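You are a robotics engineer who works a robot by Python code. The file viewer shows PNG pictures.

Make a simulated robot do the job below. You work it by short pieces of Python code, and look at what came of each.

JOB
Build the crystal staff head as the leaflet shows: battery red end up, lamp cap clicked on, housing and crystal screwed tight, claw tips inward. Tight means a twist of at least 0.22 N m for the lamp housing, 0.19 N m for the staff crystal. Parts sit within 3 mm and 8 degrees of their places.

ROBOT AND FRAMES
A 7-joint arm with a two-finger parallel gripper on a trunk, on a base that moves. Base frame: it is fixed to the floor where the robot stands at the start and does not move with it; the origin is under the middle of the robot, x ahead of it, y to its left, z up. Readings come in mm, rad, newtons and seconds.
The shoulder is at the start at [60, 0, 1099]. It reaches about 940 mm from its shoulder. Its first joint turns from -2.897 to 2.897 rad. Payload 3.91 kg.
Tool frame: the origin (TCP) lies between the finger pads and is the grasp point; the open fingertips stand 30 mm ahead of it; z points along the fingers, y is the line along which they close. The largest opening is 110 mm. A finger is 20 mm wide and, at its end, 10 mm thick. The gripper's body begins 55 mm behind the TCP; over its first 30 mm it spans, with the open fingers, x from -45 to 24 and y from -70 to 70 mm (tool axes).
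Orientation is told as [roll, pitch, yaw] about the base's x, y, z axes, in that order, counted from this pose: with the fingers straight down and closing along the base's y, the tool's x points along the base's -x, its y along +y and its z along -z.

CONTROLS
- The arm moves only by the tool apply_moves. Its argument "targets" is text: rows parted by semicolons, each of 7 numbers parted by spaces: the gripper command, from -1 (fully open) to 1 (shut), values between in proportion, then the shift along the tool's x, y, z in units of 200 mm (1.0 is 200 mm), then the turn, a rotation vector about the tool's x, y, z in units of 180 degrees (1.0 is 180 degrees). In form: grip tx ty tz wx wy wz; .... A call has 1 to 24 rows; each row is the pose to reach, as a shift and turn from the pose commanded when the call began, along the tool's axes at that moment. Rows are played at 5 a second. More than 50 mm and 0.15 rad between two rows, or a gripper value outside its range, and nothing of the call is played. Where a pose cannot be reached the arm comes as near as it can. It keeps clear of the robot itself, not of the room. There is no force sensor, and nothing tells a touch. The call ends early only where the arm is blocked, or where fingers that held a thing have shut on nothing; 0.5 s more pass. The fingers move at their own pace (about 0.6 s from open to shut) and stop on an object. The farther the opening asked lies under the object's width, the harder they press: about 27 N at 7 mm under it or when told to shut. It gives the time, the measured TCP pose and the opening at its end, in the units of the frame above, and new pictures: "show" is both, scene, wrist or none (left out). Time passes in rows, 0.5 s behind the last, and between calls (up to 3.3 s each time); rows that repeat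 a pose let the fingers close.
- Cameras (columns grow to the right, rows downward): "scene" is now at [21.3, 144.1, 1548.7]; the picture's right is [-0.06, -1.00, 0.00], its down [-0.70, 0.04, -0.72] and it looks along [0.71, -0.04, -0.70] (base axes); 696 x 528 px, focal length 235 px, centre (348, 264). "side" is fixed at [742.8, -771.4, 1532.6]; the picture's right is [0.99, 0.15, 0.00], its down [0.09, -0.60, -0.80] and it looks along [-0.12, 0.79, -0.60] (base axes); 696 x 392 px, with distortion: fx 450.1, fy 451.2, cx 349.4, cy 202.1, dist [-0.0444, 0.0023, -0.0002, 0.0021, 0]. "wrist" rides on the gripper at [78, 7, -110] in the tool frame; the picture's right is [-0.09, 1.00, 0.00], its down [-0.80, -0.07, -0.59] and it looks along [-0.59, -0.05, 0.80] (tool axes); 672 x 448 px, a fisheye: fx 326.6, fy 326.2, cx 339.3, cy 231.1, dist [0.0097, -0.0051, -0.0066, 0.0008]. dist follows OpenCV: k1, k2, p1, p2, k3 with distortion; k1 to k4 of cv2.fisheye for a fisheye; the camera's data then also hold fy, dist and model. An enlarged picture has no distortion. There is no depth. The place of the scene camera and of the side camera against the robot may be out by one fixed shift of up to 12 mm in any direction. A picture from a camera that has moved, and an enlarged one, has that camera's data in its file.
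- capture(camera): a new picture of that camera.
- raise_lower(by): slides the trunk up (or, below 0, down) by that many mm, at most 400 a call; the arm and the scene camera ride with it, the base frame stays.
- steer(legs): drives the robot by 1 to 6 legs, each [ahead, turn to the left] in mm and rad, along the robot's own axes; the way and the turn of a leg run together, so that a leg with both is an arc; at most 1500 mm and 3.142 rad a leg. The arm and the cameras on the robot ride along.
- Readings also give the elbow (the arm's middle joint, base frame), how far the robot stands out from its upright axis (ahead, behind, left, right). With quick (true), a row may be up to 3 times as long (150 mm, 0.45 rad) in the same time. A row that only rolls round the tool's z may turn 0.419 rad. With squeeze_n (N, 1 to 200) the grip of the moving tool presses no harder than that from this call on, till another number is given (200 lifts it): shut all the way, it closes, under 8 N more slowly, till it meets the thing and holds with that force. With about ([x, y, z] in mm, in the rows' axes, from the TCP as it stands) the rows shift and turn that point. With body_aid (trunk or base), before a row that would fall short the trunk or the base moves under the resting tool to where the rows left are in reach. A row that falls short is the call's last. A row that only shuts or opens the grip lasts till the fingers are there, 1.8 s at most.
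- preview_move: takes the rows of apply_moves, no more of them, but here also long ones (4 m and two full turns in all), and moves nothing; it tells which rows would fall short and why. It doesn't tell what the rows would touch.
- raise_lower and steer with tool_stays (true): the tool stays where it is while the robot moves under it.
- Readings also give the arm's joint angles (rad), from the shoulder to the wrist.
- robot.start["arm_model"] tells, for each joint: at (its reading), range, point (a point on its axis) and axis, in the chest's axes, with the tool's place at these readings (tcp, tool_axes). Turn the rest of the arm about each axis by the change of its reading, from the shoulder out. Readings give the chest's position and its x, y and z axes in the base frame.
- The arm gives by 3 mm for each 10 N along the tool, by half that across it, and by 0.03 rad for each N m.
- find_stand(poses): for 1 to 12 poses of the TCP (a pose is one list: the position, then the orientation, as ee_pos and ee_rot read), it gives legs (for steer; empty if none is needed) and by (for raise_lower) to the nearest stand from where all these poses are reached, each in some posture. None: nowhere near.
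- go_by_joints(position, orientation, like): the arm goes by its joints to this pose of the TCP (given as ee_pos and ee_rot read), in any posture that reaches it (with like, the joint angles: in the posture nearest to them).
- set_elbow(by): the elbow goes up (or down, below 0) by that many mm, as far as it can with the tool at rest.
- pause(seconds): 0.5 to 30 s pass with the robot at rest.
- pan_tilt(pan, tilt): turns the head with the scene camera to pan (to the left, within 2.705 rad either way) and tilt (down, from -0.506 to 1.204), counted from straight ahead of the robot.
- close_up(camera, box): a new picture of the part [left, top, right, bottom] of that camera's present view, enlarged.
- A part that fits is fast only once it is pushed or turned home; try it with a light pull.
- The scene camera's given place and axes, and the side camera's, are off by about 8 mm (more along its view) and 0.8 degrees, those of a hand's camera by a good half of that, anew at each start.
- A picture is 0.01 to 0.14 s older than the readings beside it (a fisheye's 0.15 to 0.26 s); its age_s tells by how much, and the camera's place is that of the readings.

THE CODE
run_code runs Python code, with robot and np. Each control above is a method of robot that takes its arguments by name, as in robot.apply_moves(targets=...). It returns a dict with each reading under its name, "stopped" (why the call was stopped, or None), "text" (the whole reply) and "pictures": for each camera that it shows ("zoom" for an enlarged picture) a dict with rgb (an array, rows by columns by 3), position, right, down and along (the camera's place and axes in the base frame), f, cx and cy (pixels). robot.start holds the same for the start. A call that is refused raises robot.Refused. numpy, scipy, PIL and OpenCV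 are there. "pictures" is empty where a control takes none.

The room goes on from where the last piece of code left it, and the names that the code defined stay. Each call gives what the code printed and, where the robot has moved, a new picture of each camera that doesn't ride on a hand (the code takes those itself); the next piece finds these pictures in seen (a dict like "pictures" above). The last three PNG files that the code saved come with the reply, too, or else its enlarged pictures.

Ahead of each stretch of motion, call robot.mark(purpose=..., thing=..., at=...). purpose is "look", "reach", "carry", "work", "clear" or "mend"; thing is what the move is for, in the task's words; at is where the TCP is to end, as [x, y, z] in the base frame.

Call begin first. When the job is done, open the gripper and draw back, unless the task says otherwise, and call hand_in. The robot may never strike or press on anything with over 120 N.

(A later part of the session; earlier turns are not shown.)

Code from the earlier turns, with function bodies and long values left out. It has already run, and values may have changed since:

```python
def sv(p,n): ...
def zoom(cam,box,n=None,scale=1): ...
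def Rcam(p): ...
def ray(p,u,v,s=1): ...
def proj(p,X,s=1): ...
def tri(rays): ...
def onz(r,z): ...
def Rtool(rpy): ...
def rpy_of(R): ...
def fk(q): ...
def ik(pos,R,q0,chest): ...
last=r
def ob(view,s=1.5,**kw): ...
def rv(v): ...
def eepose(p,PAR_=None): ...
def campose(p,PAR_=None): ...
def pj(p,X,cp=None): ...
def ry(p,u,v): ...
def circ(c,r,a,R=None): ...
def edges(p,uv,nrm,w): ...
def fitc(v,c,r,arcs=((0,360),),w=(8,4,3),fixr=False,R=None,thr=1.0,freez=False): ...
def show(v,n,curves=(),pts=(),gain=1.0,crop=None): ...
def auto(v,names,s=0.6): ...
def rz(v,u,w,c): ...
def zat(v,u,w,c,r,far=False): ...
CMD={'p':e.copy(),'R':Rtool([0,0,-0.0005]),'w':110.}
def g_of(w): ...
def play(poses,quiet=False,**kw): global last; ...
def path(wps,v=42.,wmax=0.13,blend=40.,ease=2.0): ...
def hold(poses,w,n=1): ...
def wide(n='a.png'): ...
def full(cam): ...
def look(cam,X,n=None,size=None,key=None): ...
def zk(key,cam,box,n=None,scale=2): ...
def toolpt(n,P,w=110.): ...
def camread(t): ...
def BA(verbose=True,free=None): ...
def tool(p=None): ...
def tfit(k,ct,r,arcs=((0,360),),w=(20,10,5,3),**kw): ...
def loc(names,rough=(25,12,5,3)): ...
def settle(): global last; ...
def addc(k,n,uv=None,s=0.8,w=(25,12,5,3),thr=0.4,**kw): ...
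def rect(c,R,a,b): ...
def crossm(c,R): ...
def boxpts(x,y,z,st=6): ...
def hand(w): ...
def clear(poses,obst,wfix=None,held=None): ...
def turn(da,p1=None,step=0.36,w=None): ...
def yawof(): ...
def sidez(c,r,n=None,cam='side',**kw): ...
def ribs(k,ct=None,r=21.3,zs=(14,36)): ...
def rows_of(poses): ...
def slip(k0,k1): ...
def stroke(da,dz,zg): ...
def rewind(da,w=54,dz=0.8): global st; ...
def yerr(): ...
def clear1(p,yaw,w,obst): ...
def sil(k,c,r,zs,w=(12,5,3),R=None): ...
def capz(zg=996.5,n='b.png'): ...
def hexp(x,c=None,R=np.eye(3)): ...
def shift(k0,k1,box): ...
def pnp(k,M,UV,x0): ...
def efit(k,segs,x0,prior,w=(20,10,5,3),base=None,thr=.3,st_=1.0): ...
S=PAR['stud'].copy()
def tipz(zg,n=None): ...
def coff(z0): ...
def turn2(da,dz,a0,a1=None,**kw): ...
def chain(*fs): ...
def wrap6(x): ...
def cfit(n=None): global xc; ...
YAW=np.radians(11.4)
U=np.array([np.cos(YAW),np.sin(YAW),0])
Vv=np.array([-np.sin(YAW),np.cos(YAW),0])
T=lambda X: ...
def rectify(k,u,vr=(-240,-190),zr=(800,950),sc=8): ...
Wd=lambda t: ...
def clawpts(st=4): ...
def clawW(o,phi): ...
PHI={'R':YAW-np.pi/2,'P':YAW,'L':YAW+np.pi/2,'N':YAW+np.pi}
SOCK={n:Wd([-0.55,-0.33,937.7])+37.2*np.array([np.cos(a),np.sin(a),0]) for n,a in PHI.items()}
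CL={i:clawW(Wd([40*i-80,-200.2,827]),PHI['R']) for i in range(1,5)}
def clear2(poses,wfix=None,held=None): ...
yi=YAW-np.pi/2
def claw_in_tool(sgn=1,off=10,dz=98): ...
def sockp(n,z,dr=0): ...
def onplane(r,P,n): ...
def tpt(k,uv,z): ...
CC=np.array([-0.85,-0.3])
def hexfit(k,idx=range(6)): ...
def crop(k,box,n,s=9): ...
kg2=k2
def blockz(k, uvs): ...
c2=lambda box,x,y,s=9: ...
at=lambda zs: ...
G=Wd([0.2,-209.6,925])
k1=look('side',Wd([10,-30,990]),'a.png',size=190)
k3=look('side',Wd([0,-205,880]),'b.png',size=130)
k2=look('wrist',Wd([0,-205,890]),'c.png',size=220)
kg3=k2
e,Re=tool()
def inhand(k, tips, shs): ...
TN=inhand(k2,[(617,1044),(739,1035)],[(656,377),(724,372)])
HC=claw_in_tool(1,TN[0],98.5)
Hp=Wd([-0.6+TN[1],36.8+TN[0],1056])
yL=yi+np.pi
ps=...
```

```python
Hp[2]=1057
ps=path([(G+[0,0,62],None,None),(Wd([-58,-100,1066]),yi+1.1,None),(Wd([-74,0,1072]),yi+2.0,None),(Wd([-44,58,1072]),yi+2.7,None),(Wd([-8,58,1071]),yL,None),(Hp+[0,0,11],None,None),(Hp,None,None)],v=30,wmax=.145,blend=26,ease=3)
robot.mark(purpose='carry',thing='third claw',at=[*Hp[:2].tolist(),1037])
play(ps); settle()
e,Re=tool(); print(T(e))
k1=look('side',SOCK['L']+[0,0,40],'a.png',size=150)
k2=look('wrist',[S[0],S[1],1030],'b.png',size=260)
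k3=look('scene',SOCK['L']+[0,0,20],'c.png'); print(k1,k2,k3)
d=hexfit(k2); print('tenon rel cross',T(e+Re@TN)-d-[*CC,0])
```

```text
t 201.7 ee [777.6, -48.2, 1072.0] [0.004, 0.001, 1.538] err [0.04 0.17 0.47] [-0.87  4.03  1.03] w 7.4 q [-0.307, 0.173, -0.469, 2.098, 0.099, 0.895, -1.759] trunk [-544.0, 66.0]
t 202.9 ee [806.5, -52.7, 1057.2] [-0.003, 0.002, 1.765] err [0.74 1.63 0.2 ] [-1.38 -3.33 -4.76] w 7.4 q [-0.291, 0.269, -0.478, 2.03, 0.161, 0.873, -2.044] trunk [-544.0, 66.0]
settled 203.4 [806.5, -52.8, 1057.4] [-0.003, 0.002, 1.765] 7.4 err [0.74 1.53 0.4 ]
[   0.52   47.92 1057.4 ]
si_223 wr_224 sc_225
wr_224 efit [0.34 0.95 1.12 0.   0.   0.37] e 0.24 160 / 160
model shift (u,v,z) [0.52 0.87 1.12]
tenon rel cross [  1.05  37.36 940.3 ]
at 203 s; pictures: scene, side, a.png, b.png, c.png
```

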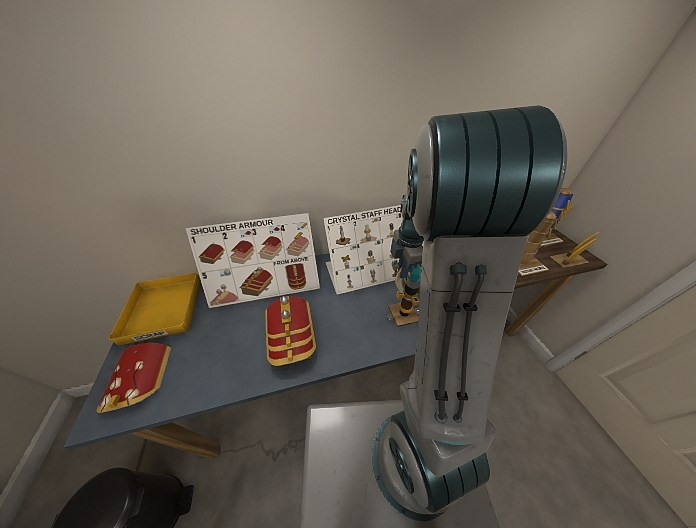

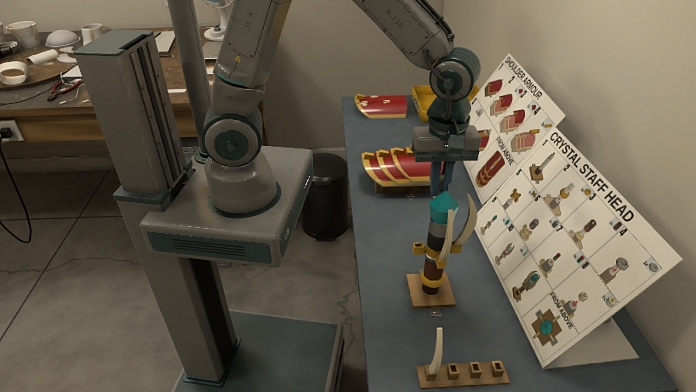

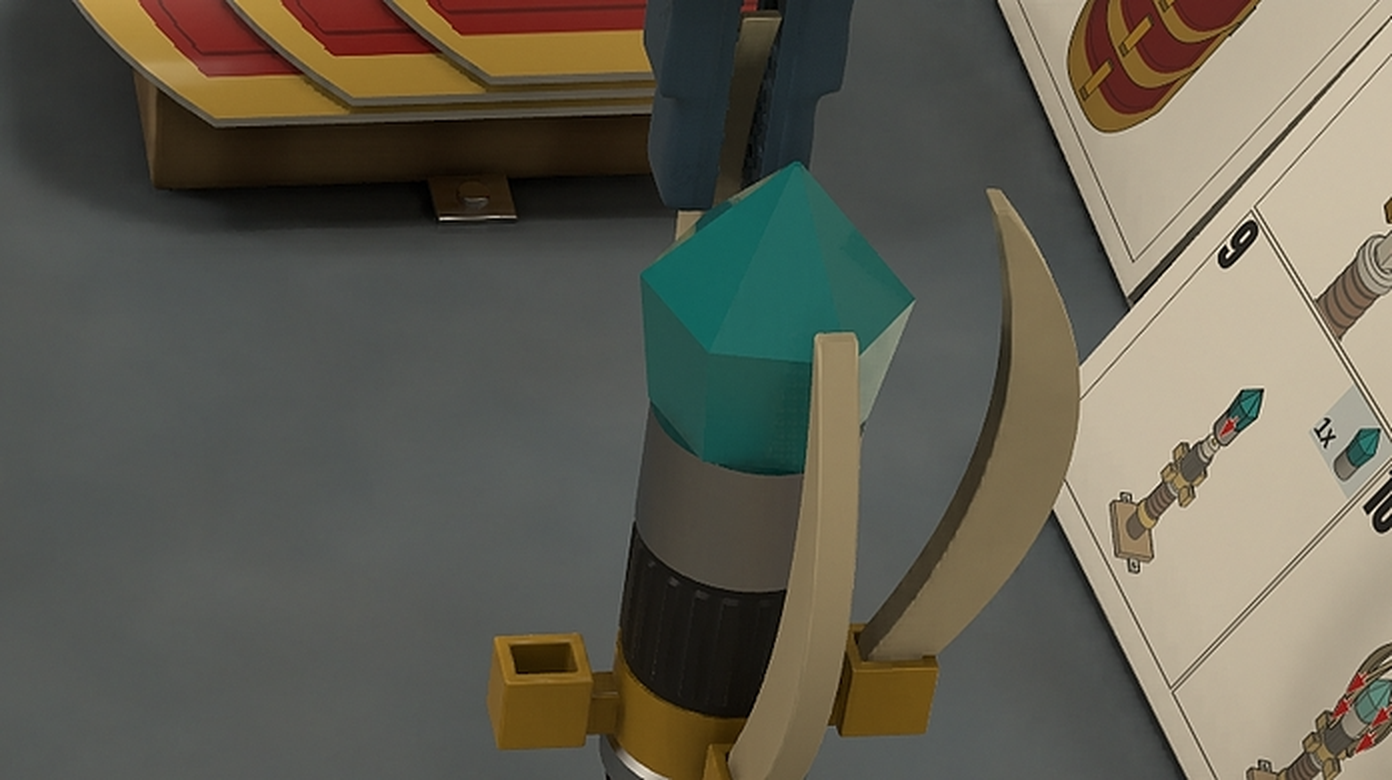

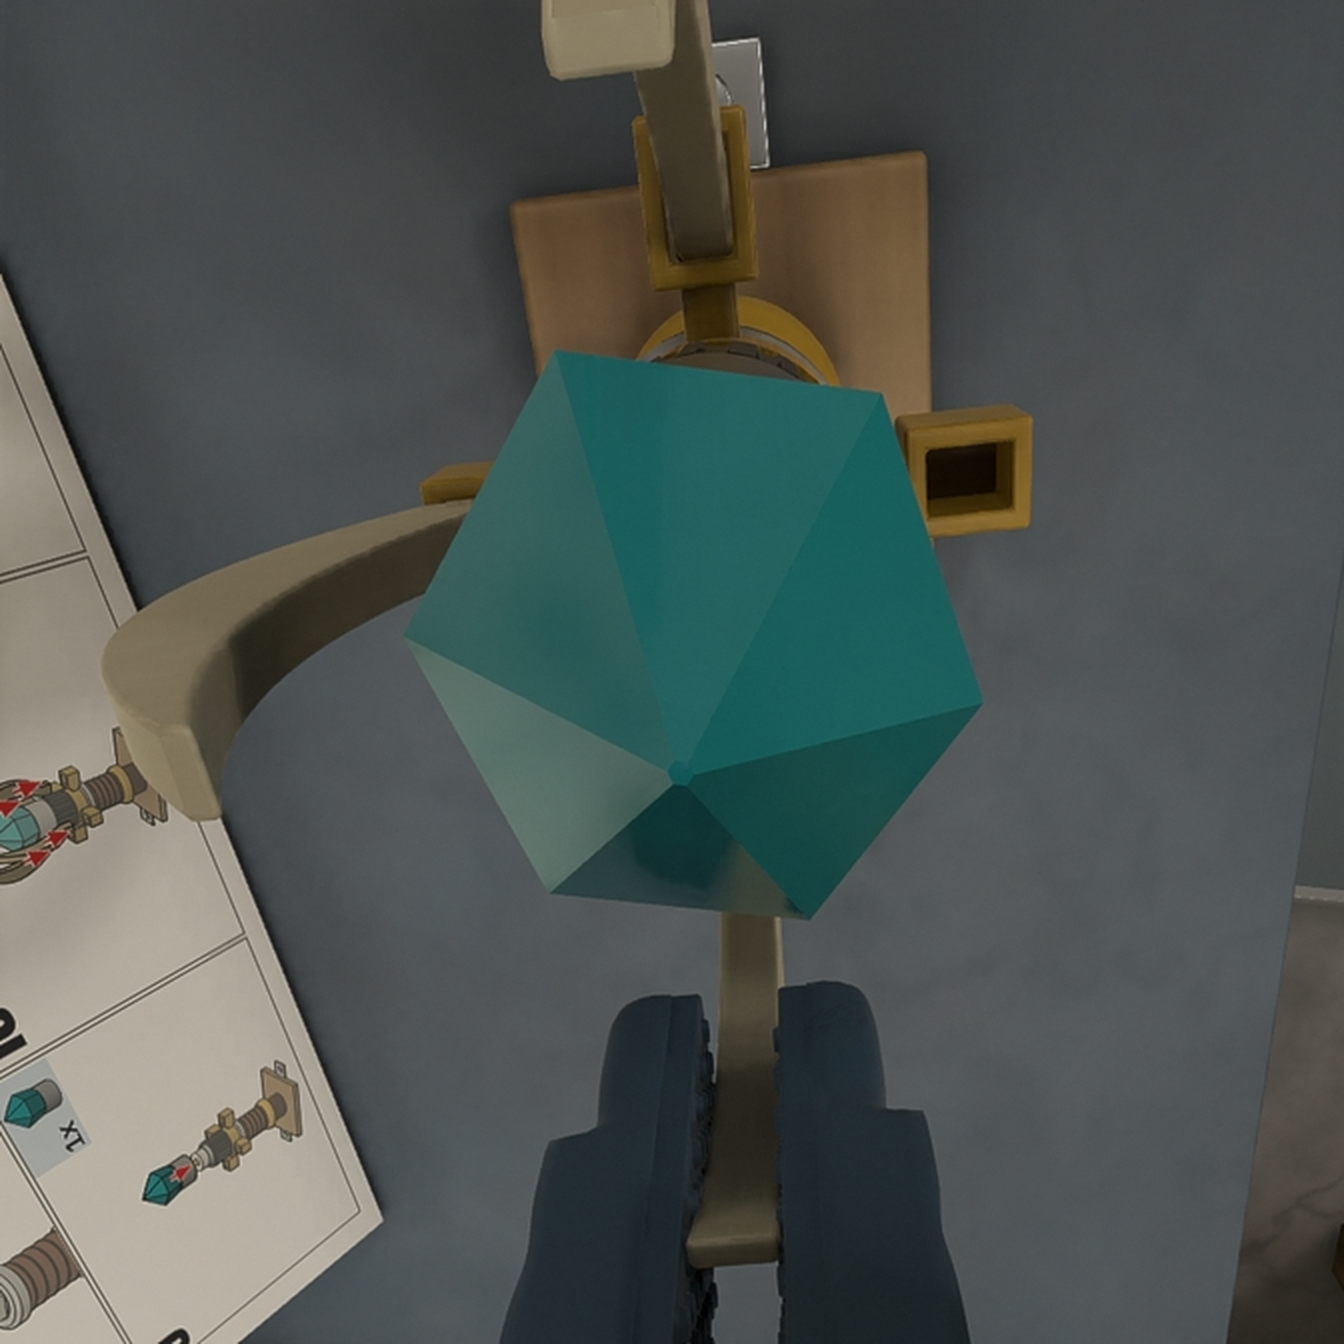

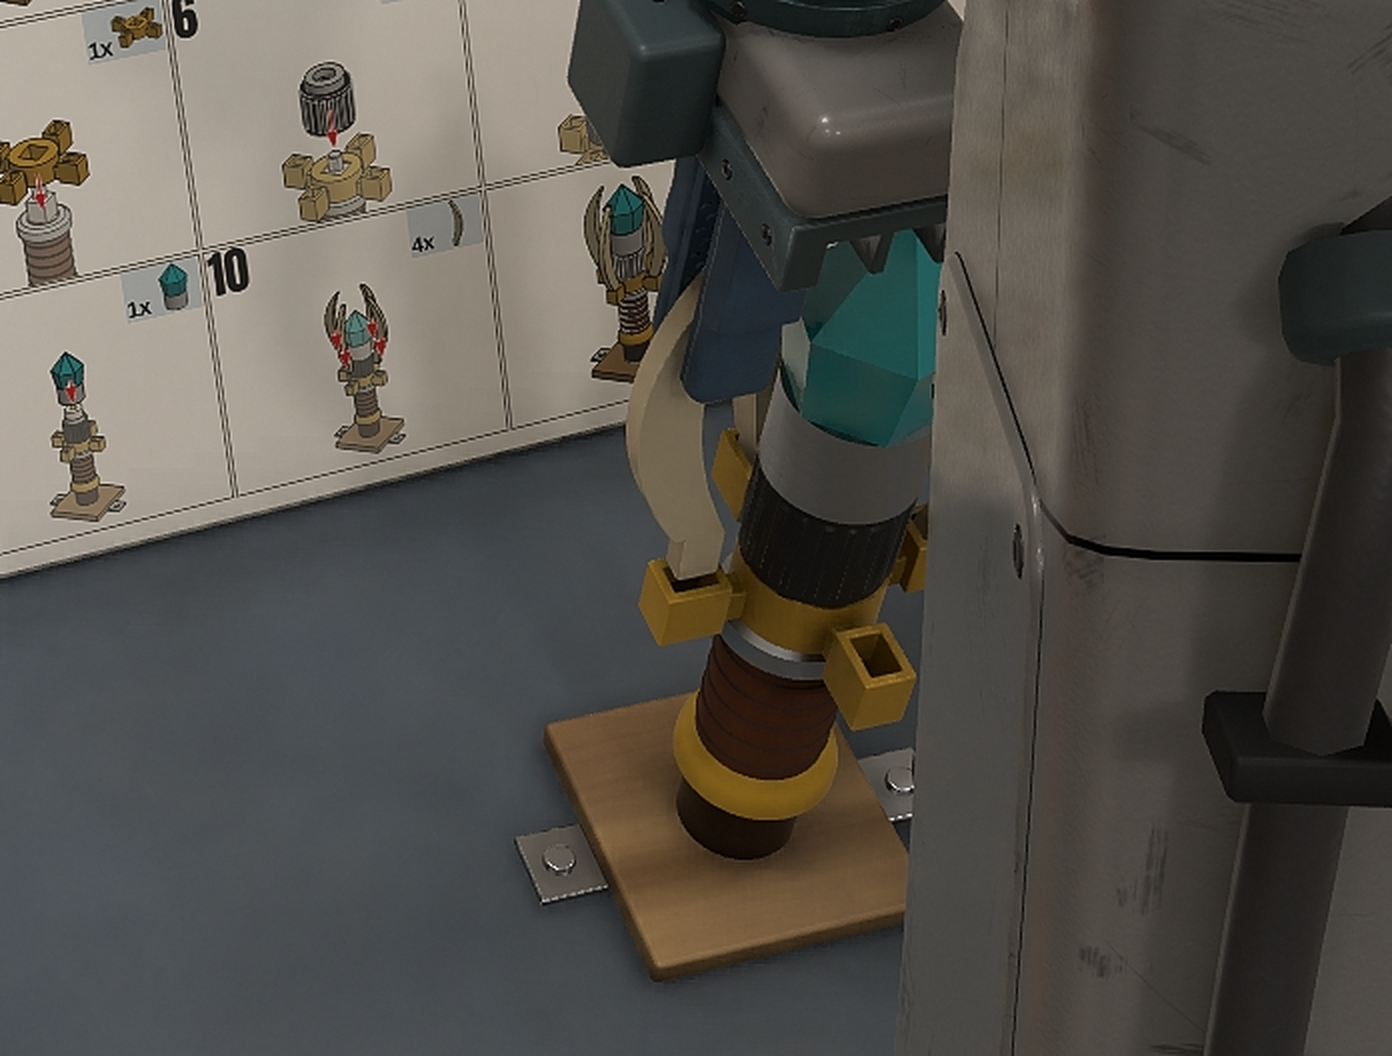

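```python
zt=937.6+d[2]
R_=np.array([T(onz(ry(k2,*uv),zt)) for uv in [(633,119),(745,107),(758,279),(654,290)]]); N_=np.array([T(onz(ry(k2,*uv),zt)) for uv in [(1032,417),(1030,526),(906,430),(421,482)]])
print(R_,R_.mean(0),N_); print('tenon (reading frame)',T(e+Re@TN))
print('tip in hand',tpt(k2,(688,1240),-17.62),tpt(k2,(778,1233),-17.62),'at grip',tpt(kg3,(617,1044),-17.62))
bx=(310,255,380,335); crop(k3,bx,'a.png',14)
```

```text
[[  6.9  -45.59 938.72]
 [ -8.01 -45.37 938.72]
 [ -7.86 -26.89 938.72]
 [  6.86 -27.05 938.72]] [ -0.53 -36.23 938.72] [[-46.57  -6.51 938.72]
 [-46.61   7.97 938.72]
 [-27.94  -6.65 938.72]
 [ 45.58  -6.96 938.72]]
tenon (reading frame) [  0.73  37.92 941.42]
tip in hand [ 10.2   -3.72 -17.62] [ 10.21   4.05 -17.62] at grip [  9.56  -3.89 -17.62]
at 203 s; pictures: a.png
```

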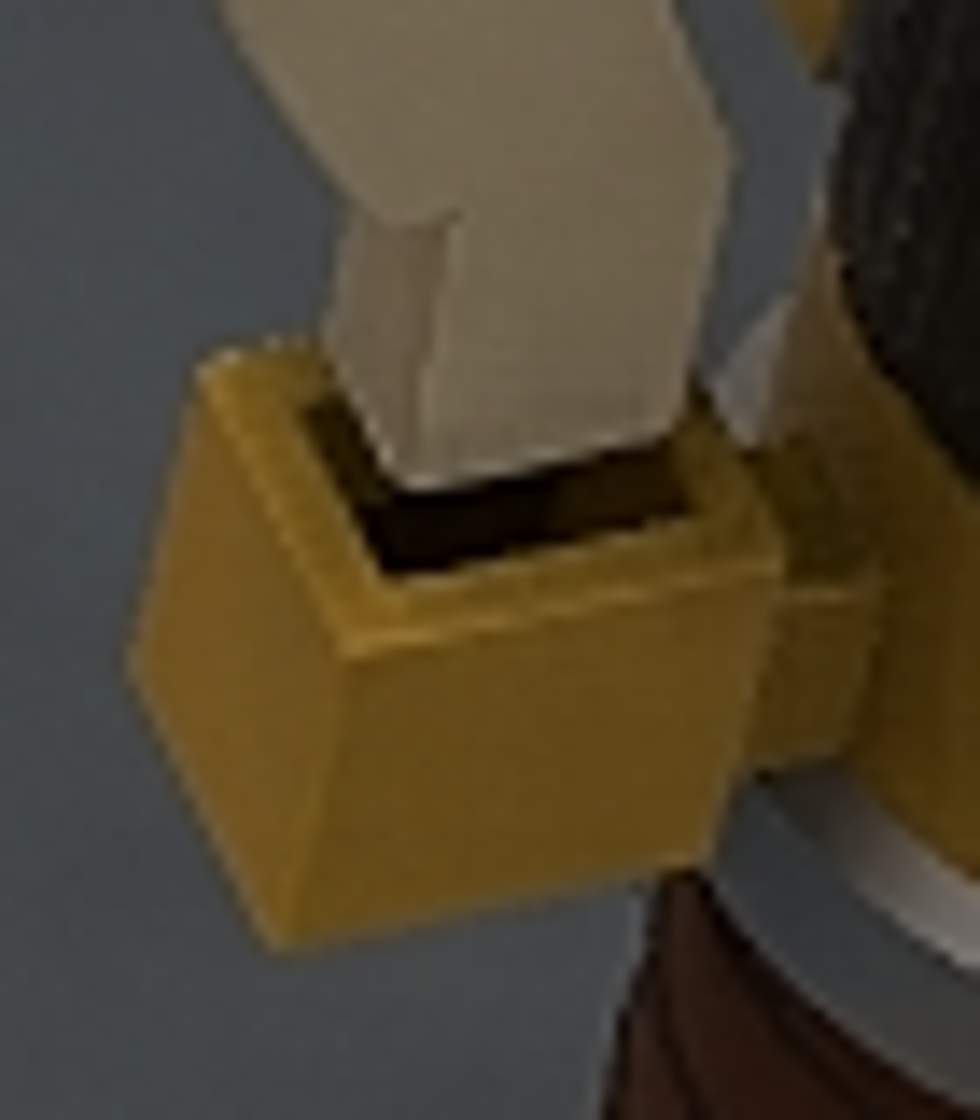

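```python
so=np.array([T(onz(ry(k3,*c2(bx,*p,14)),937.7)) for p in [(385,580),(700,508),(297,410)]]); print('socket',so)
for z in (940.0,940.5,941):
    tn=np.array([T(onz(ry(k3,*c2(bx,*p,14)),z)) for p in [(398,495),(677,432),(322,345)]]); print(z,tn[:,:2].round(2).tolist(),'offset u',tn[:2,0].mean()-so[:2,0].mean()-.6,'v',tn[:2,1].mean()-so[:2,1].mean())
k5=look('wrist',e+Re@[10,0,5],'b.png',size=130); print(pj(k5,e+Re@tpt(kg3,(617,1044),-17.62)),pj(k5,e+Re@tpt(kg3,(739,1035),-17.62)),pj(k5,e+Re@tpt(kg3,(680,1069),-17.62)))
```

```text
socket [[ -5.01  43.48 937.7 ]
 [ -4.77  30.22 937.7 ]
 [  3.59  43.48 937.7 ]]
940.0 [[-2.86, 42.4], [-2.68, 30.67], [4.73, 42.33]] offset u 1.5202909062680066 v -0.3138021360305814
940.5 [[-3.2, 42.64], [-3.02, 30.91], [4.38, 42.56]] offset u 1.1749788929897718 v -0.07634254986810873
941 [[-3.55, 42.87], [-3.37, 31.15], [4.03, 42.79]] offset u 0.8296668797115953 v 0.1611170362943639
[ 557.37 1059.87] [ 782.35 1043.27] [ 673.55 1105.97]
at 203 s; pictures: b.png
```

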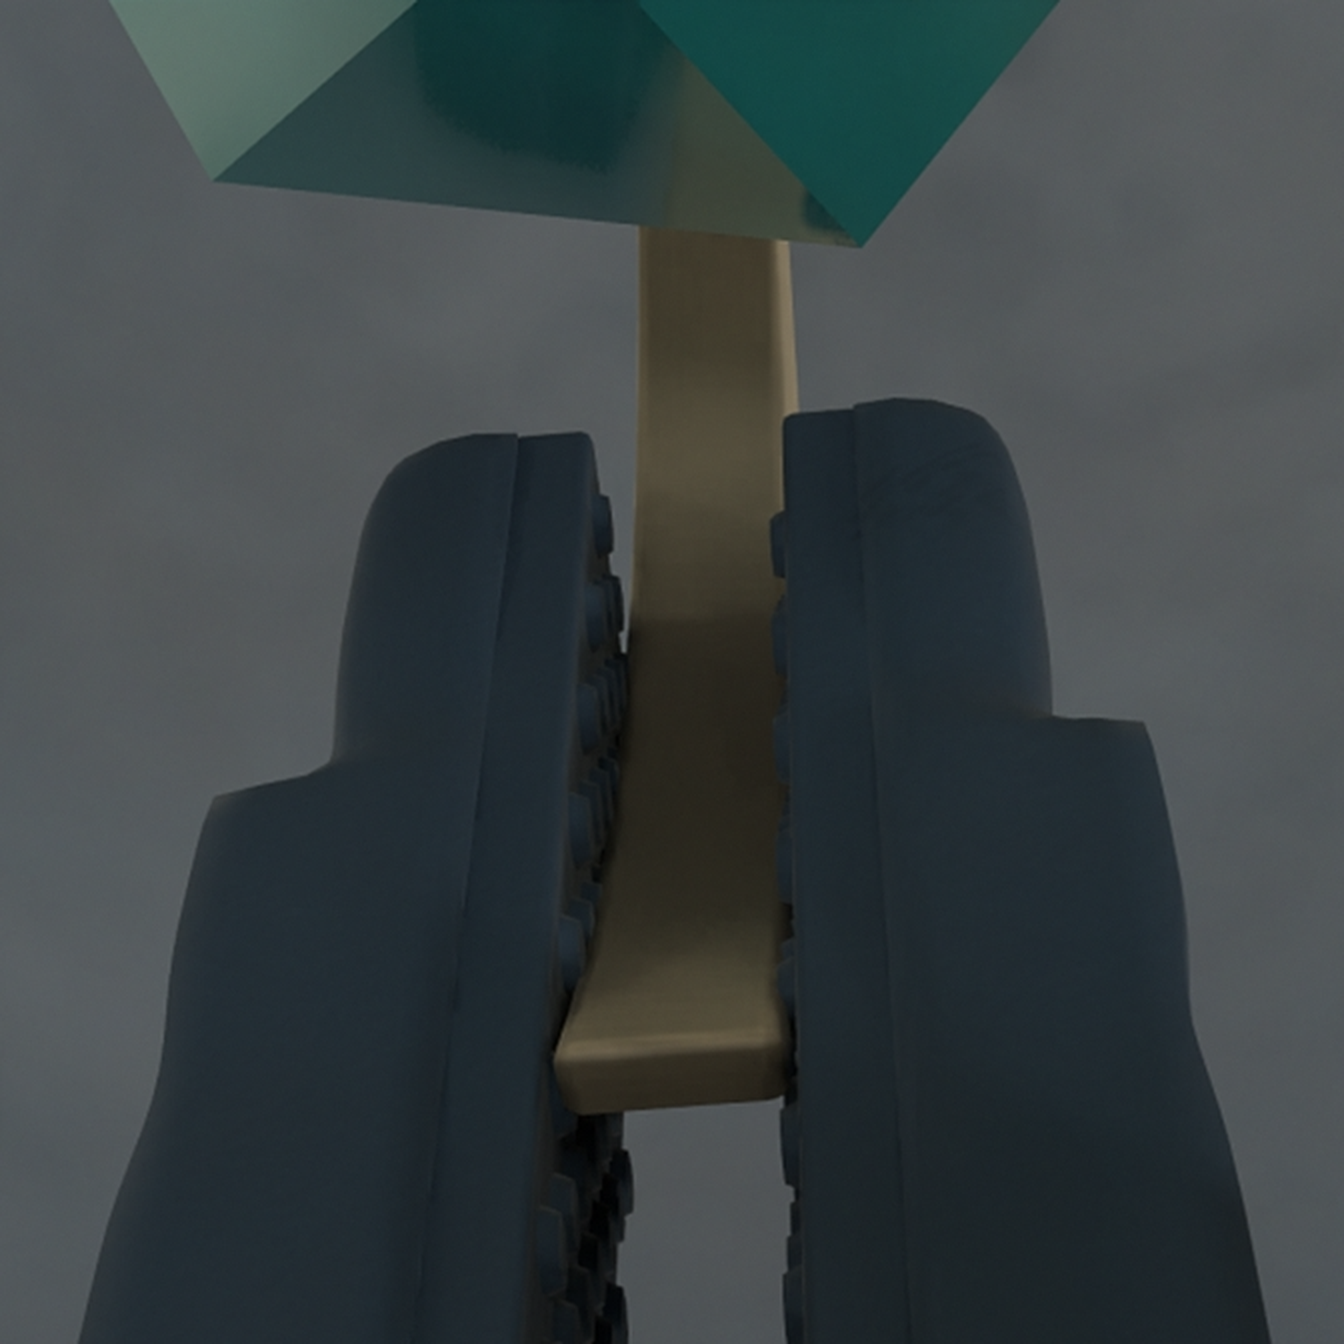

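```python
def meas():
    global e,Re,k2,d
    settle(); e,Re=tool(); k2=look('wrist',[S[0],S[1],1030],size=260); d=hexfit(k2); r=T(e+Re@TN)-d-[*CC,0]; print('tenon rel cross',r); return r
P0=CMD['p']-1.0*U
play(at((1056.3,1055.6))); r=meas(); off=r[:2]-[-0.1,37.25]
if np.abs(off).max()<0.5:
    P0=P0-0.5*(off[0]*U+off[1]*Vv)
    play(at((1054,1052,1049.5)))
    if last['ee_pos'][2]-CMD['p'][2]<2.6:
        robot.mark(purpose='work',thing='third claw',at=[*P0[:2].tolist(),1037])
        play(at((1045.5,1041.5,1038,1035,1032.5,1031.2))); r=meas()
k3=look('scene',SOCK['L']+[0,0,20],'c.png'); crop(k3,bx,'a.png',14)
```

```text
t 203.9 ee [807.0, -54.2, 1056.2] [-0.003, 0.002, 1.765] err [2.22 0.33 0.6 ] [-1.38 -3.33 -4.76] w 7.4 q [-0.29, 0.269, -0.478, 2.033, 0.161, 0.871, -2.046] trunk [-544.0, 66.0]
settled 204.4 [807.0, -54.2, 1056.3] [-0.003, 0.002, 1.765] 7.4 err [2.22 0.33 0.7 ]
wr_227 efit [1.84 0.41 1.07 0.   0.   0.79] e 0.23 160 / 160
model shift (u,v,z) [1.89 0.04 1.07]
tenon rel cross [ -0.1   36.71 939.25]
at 204 s; pictures: scene, side, c.png, a.png
```

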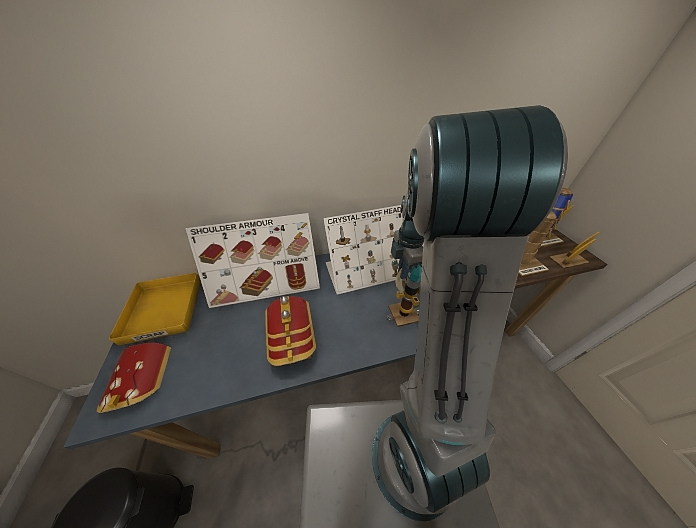

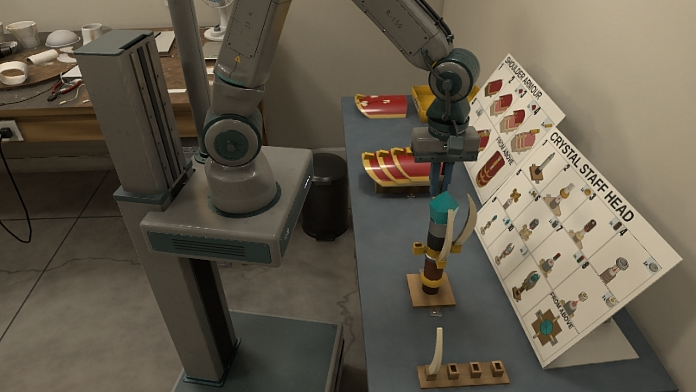

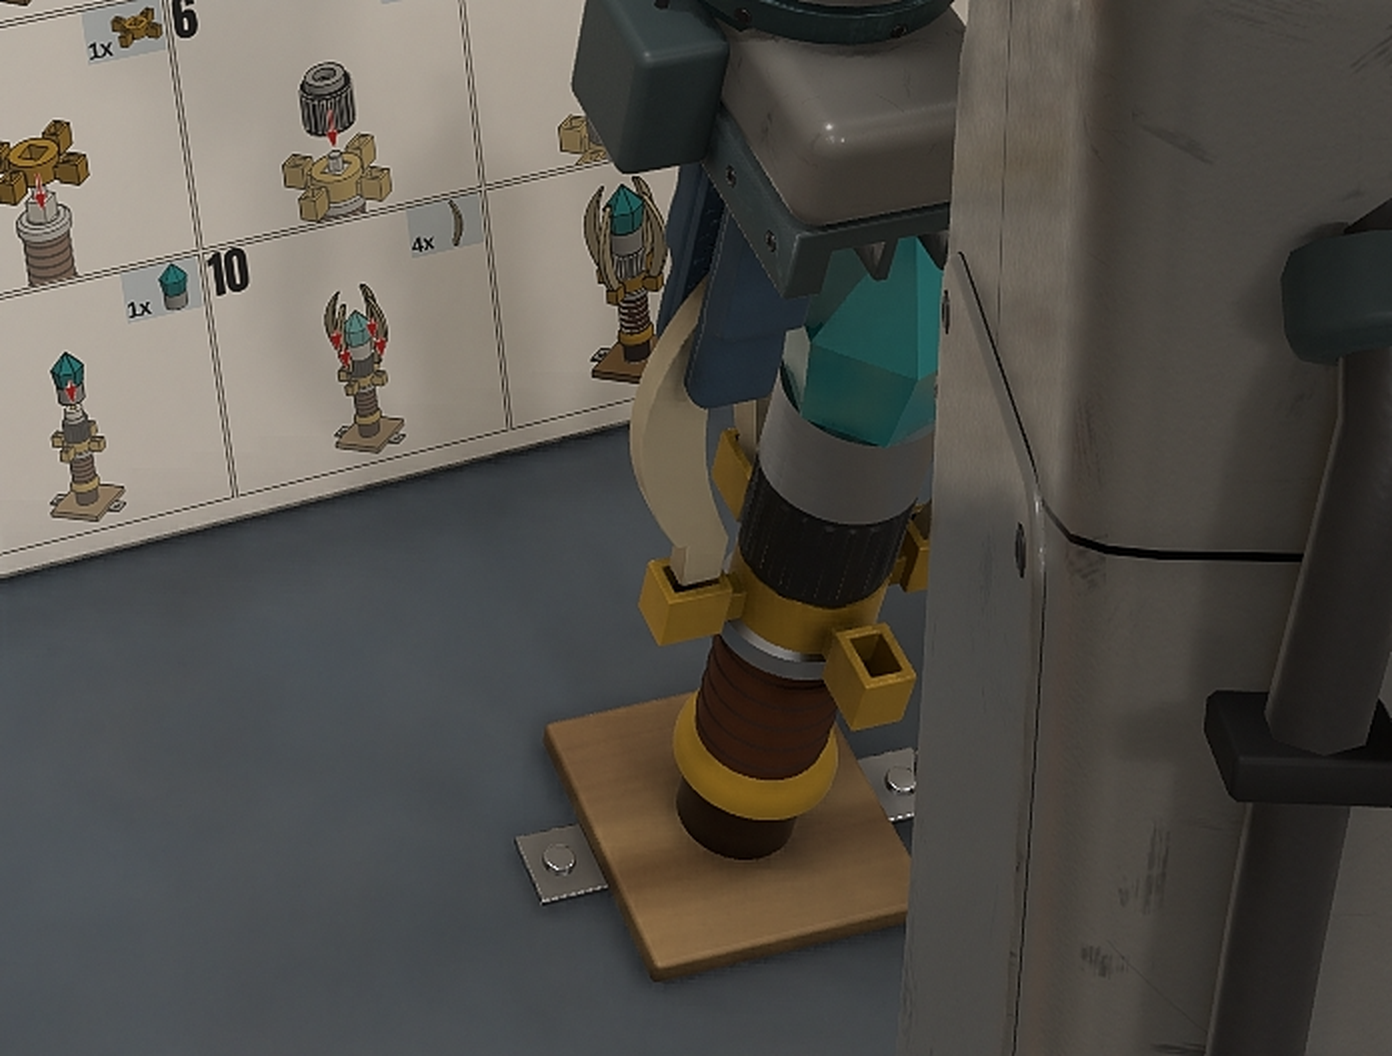

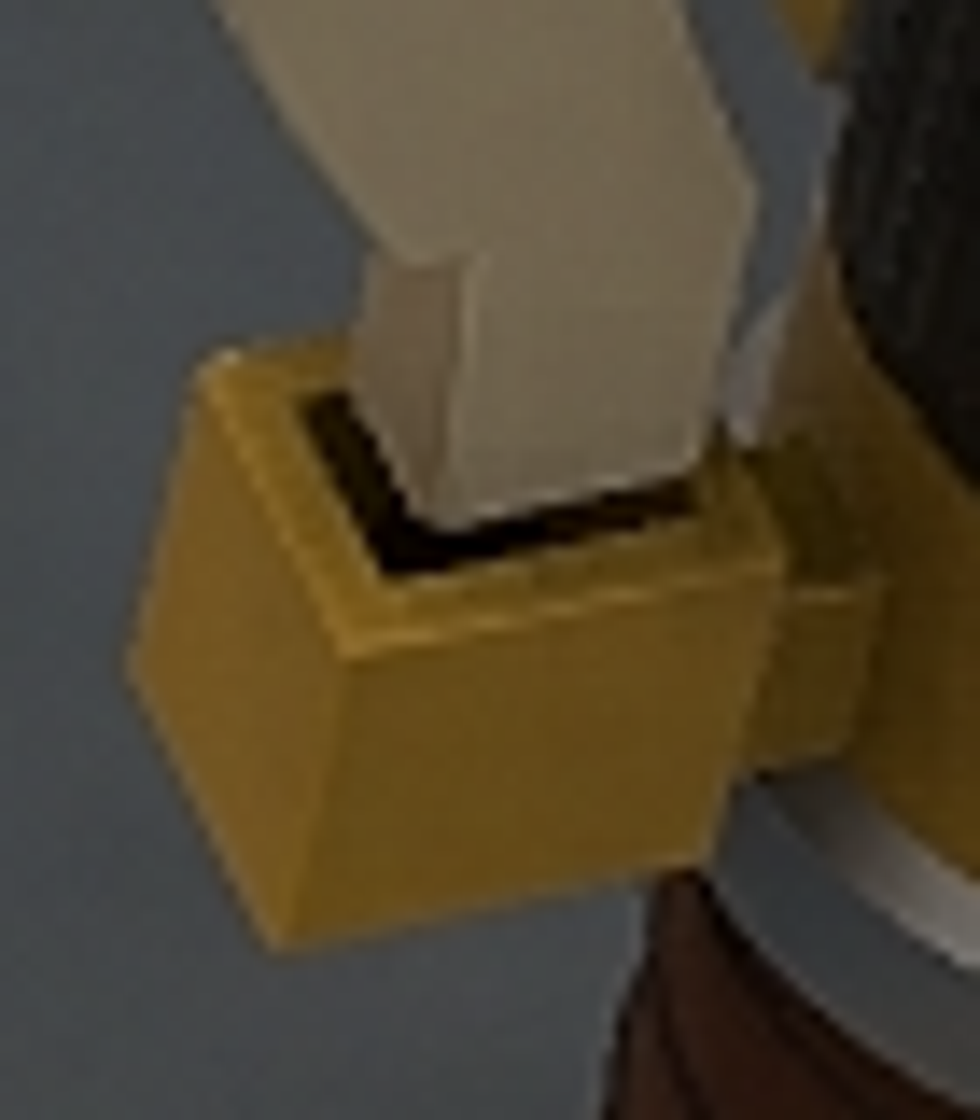

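```python
P0=CMD['p']+0.55*Vv
play(at((1055.3,1054,1052,1049.5)))
if last['ee_pos'][2]-CMD['p'][2]<2.6:
    robot.mark(purpose='work',thing='third claw',at=[*P0[:2].tolist(),1037])
    play(at((1045.5,1041.5,1038,1035,1032.5,1031.2)))
r=meas()
k3=look('scene',SOCK['L']+[0,0,20],'c.png'); crop(k3,bx,'a.png',14)
```

```text
t 205.6 ee [805.4, -52.2, 1049.0] [-0.004, 0.003, 1.764] err [ 0.73  1.79 -0.5 ] [-2.16 -4.51 -5.76] w 7.4 q [-0.286, 0.278, -0.475, 2.044, 0.166, 0.852, -2.047] trunk [-544.0, 66.0]
t 206.9 ee [805.6, -54.0, 1037.1] [-0.006, 0.003, 1.764] err [ 0.93 -0.01  5.9 ] [-1.77 -6.47 -5.75] w 7.4 q [-0.274, 0.3, -0.464, 2.056, 0.182, 0.819, -2.063] trunk [-544.0, 66.0]
settled 207.4 [805.6, -54.0, 1037.1] [-0.006, 0.003, 1.764] 7.4 err [ 0.93 -0.01  5.9 ]
wr_229 efit [0.91 0.2  0.18 0.   0.   0.99] e 0.26 160 / 160
model shift (u,v,z) [0.93 0.02 0.18]
tenon rel cross [ -0.14  37.09 920.95]
at 207 s; pictures: scene, side, c.png, a.png
```

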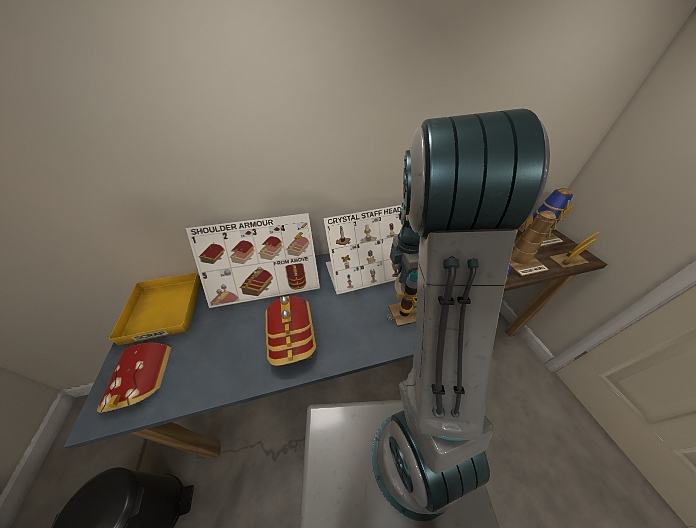

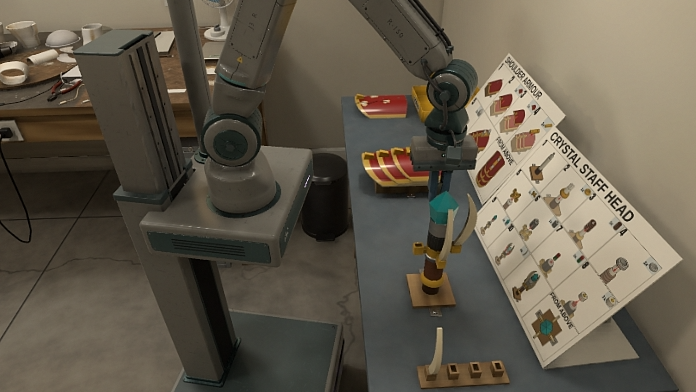

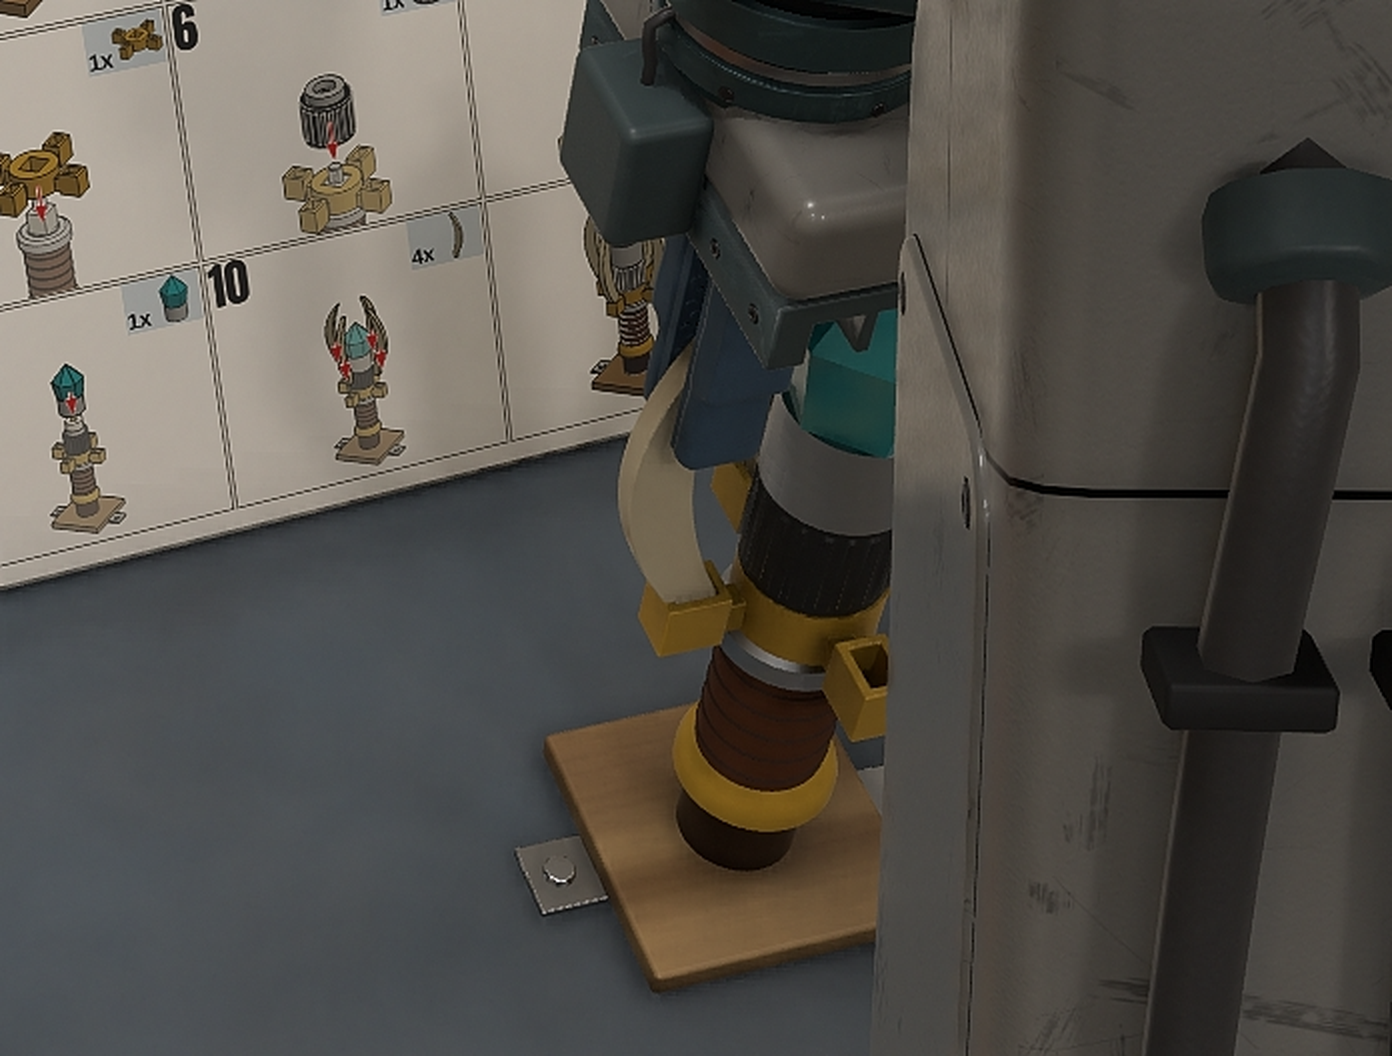

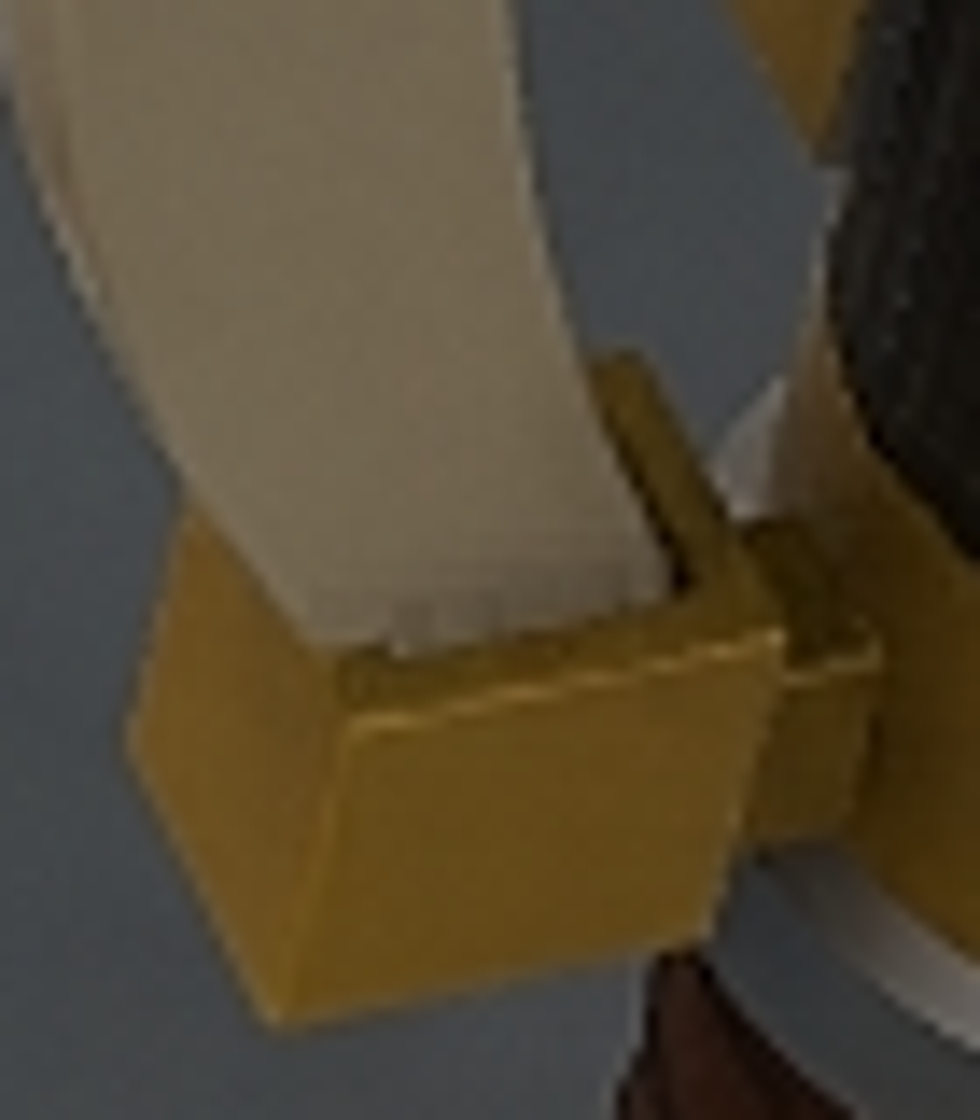

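```python
CL['L']=clawW(SOCK['L']+3*Vv*0,PHI['L'])
G=Wd([-39.8,-210,925])
rel=hold(at((1034.5,1037)),22)
sv=dict(CMD); CMD.update(p=rel[-1][0],w=22)
ps=path([(CMD['p']+[0,0,82],None,None),(Wd([-32,-105,1112]),None,None),(Wd([-39.8,-210,1015]),None,None),(G,None,None)],v=36,blend=32,ease=3)
for p,R,w in ps: print(T(p))
b=clear2(ps); CMD.update(sv)
print(robot.preview_move(targets=rows_of(rel+ps))['text'])
lp=[(G+[0,0,150],CMD['R'],0),(G,CMD['R'],0),(G+[0,0,60],CMD['R'],0),(Wd([-47,0,1056]),Rtool([0,0,YAW]),0)]
print(robot.preview_move(targets=rows_of(lp))['text']); print([j['range'] for j in robot.start['arm_model']['joints']] if 'joints' in robot.start['arm_model'] else robot.start['arm_model'])
```

```text
[  -1.51   47.11 1046.05]
[  -1.51   47.11 1066.43]
[  -1.74   45.96 1098.03]
[  -6.57   21.88 1117.5 ]
[ -13.23  -11.38 1116.31]
[ -19.9   -44.63 1114.78]
[ -26.55  -77.89 1113.15]
[ -31.81 -109.83 1103.7 ]
[ -34.34 -136.43 1082.96]
[ -36.19 -161.34 1059.95]
[ -38.03 -186.24 1036.95]
[ -39.46 -205.39 1009.33]
[ -39.8  -210.    975.93]
[ -39.8  -210.    947.64]
[ -39.8  -210.    930.66]
[ -39.8 -210.   925. ]
16 rows; clearances {'cross': 72.3, 'crys': 11.3, 'tip': 16.4, 'leaflet': 203.5}
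  claws {1: 6.8, 'R': 32.8, 'P': 34.8, 'L': 6.0}
every row is in reach
every row is in reach
{'at': [-0.16476, 0.05899, -0.96499, 2.10103, 0.05725, 1.0081, -0.83008], 'range': [[-2.86234, 2.86234], [-1.46608, 2.05949], [-2.56563, 2.56563], [0.03491, 2.56563], [-2.86234, 2.86234], [-2.00713, 2.00713], [-3.00197, 3.00197]], 'point': [[60.0, 0.0, -159.9], [60.0, 0.0, 0.1], [66.6, 1.1, 113.9], [108.4, -23.5, 378.1], [187.5, -106.8, 350.3], [323.3, -255.3, 223.2], [323.3, -255.3, 153.2]], 'axis': [[0.0, 0.0, -1.0], [-0.1641, 0.9865, 0.0], [0.0581, 0.0097, 0.9983], [0.7161, 0.6963, -0.0484], [0.5707, -0.624, -0.5337], [0.7379, 0.6749, 0.0], [-0.0002, 0.0002, -1.0]], 'slides': [False, False, False, False, False, False, False], 'tcp': [323.3, -255.2, 18.2], 'tool_axes': [[-1.0, 0.0, 0.0002], [0.0, 1.0, 0.0002], [-0.0002, 0.0002, -1.0]]}
at 207 s; pictures: scene, side
```

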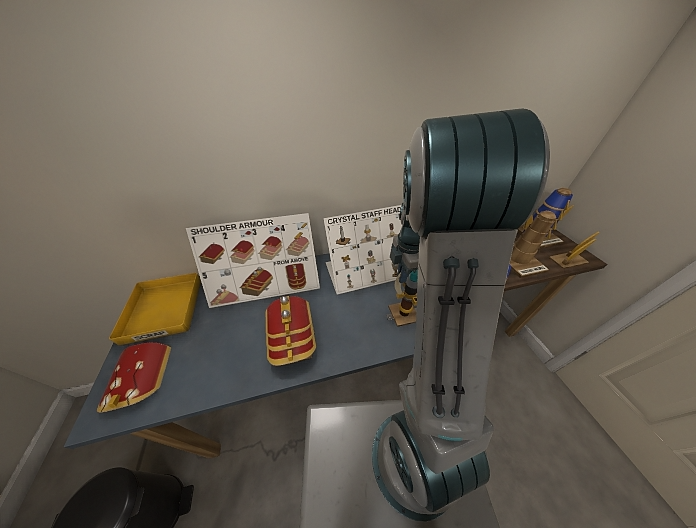

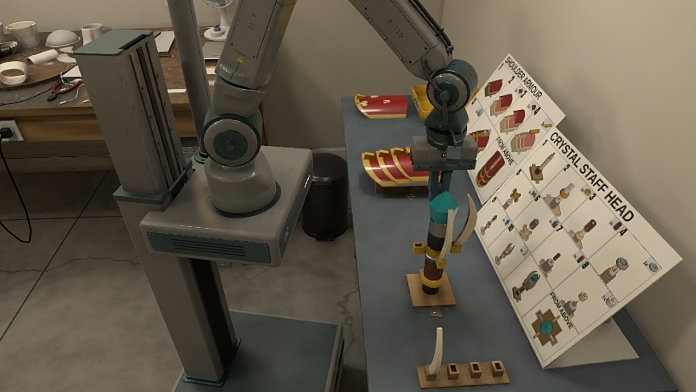

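```python
robot.mark(purpose='clear',thing='third claw',at=[*P0[:2].tolist(),1037])
play(rel); assert last['gripper_width']>19
robot.mark(purpose='reach',thing='fourth claw',at=G.tolist())
play(ps)
e,Re=tool(); print(T(e))
k1=look('side',Wd([10,-10,990]),'a.png',size=190)
k3=look('side',Wd([-40,-205,880]),'b.png',size=130)
k2=look('wrist',Wd([-40,-210,885]),'c.png',size=220); print(k1,k3,k2)
print([pj(k2,e+Re@x).round().tolist() for x in [[-8.5,-3.9,-18.62],[-8.5,3.9,-18.62],[0.2,-8.1,100],[0.2,8.1,100]]])
```

```text
t 208.4 ee [804.9, -52.9, 1037.9] [0.001, 0.001, 1.765] err [0.23 1.09 0.9 ] [-1.18  0.79 -4.76] w 22.6 q [-0.276, 0.298, -0.463, 2.054, 0.176, 0.826, -2.058] trunk [-544.0, 66.0]
t 211.9 ee [818.7, -313.9, 924.6] [0.001, 0.001, 1.765] err [ 0.75 -0.3  -0.4 ] [-1.18  0.79 -4.76] w 22.6 q [0.311, 0.74, -0.438, 1.726, 0.422, 0.77, -2.723] trunk [-544.0, 66.0]
[ -39.13 -210.44  924.6 ]
si_231 si_232 wr_233
[[616.0, 1232.0], [728.0, 1224.0], [603.0, 482.0], [737.0, 470.0]]
at 212 s; pictures: scene, side, a.png, b.png, c.png
```

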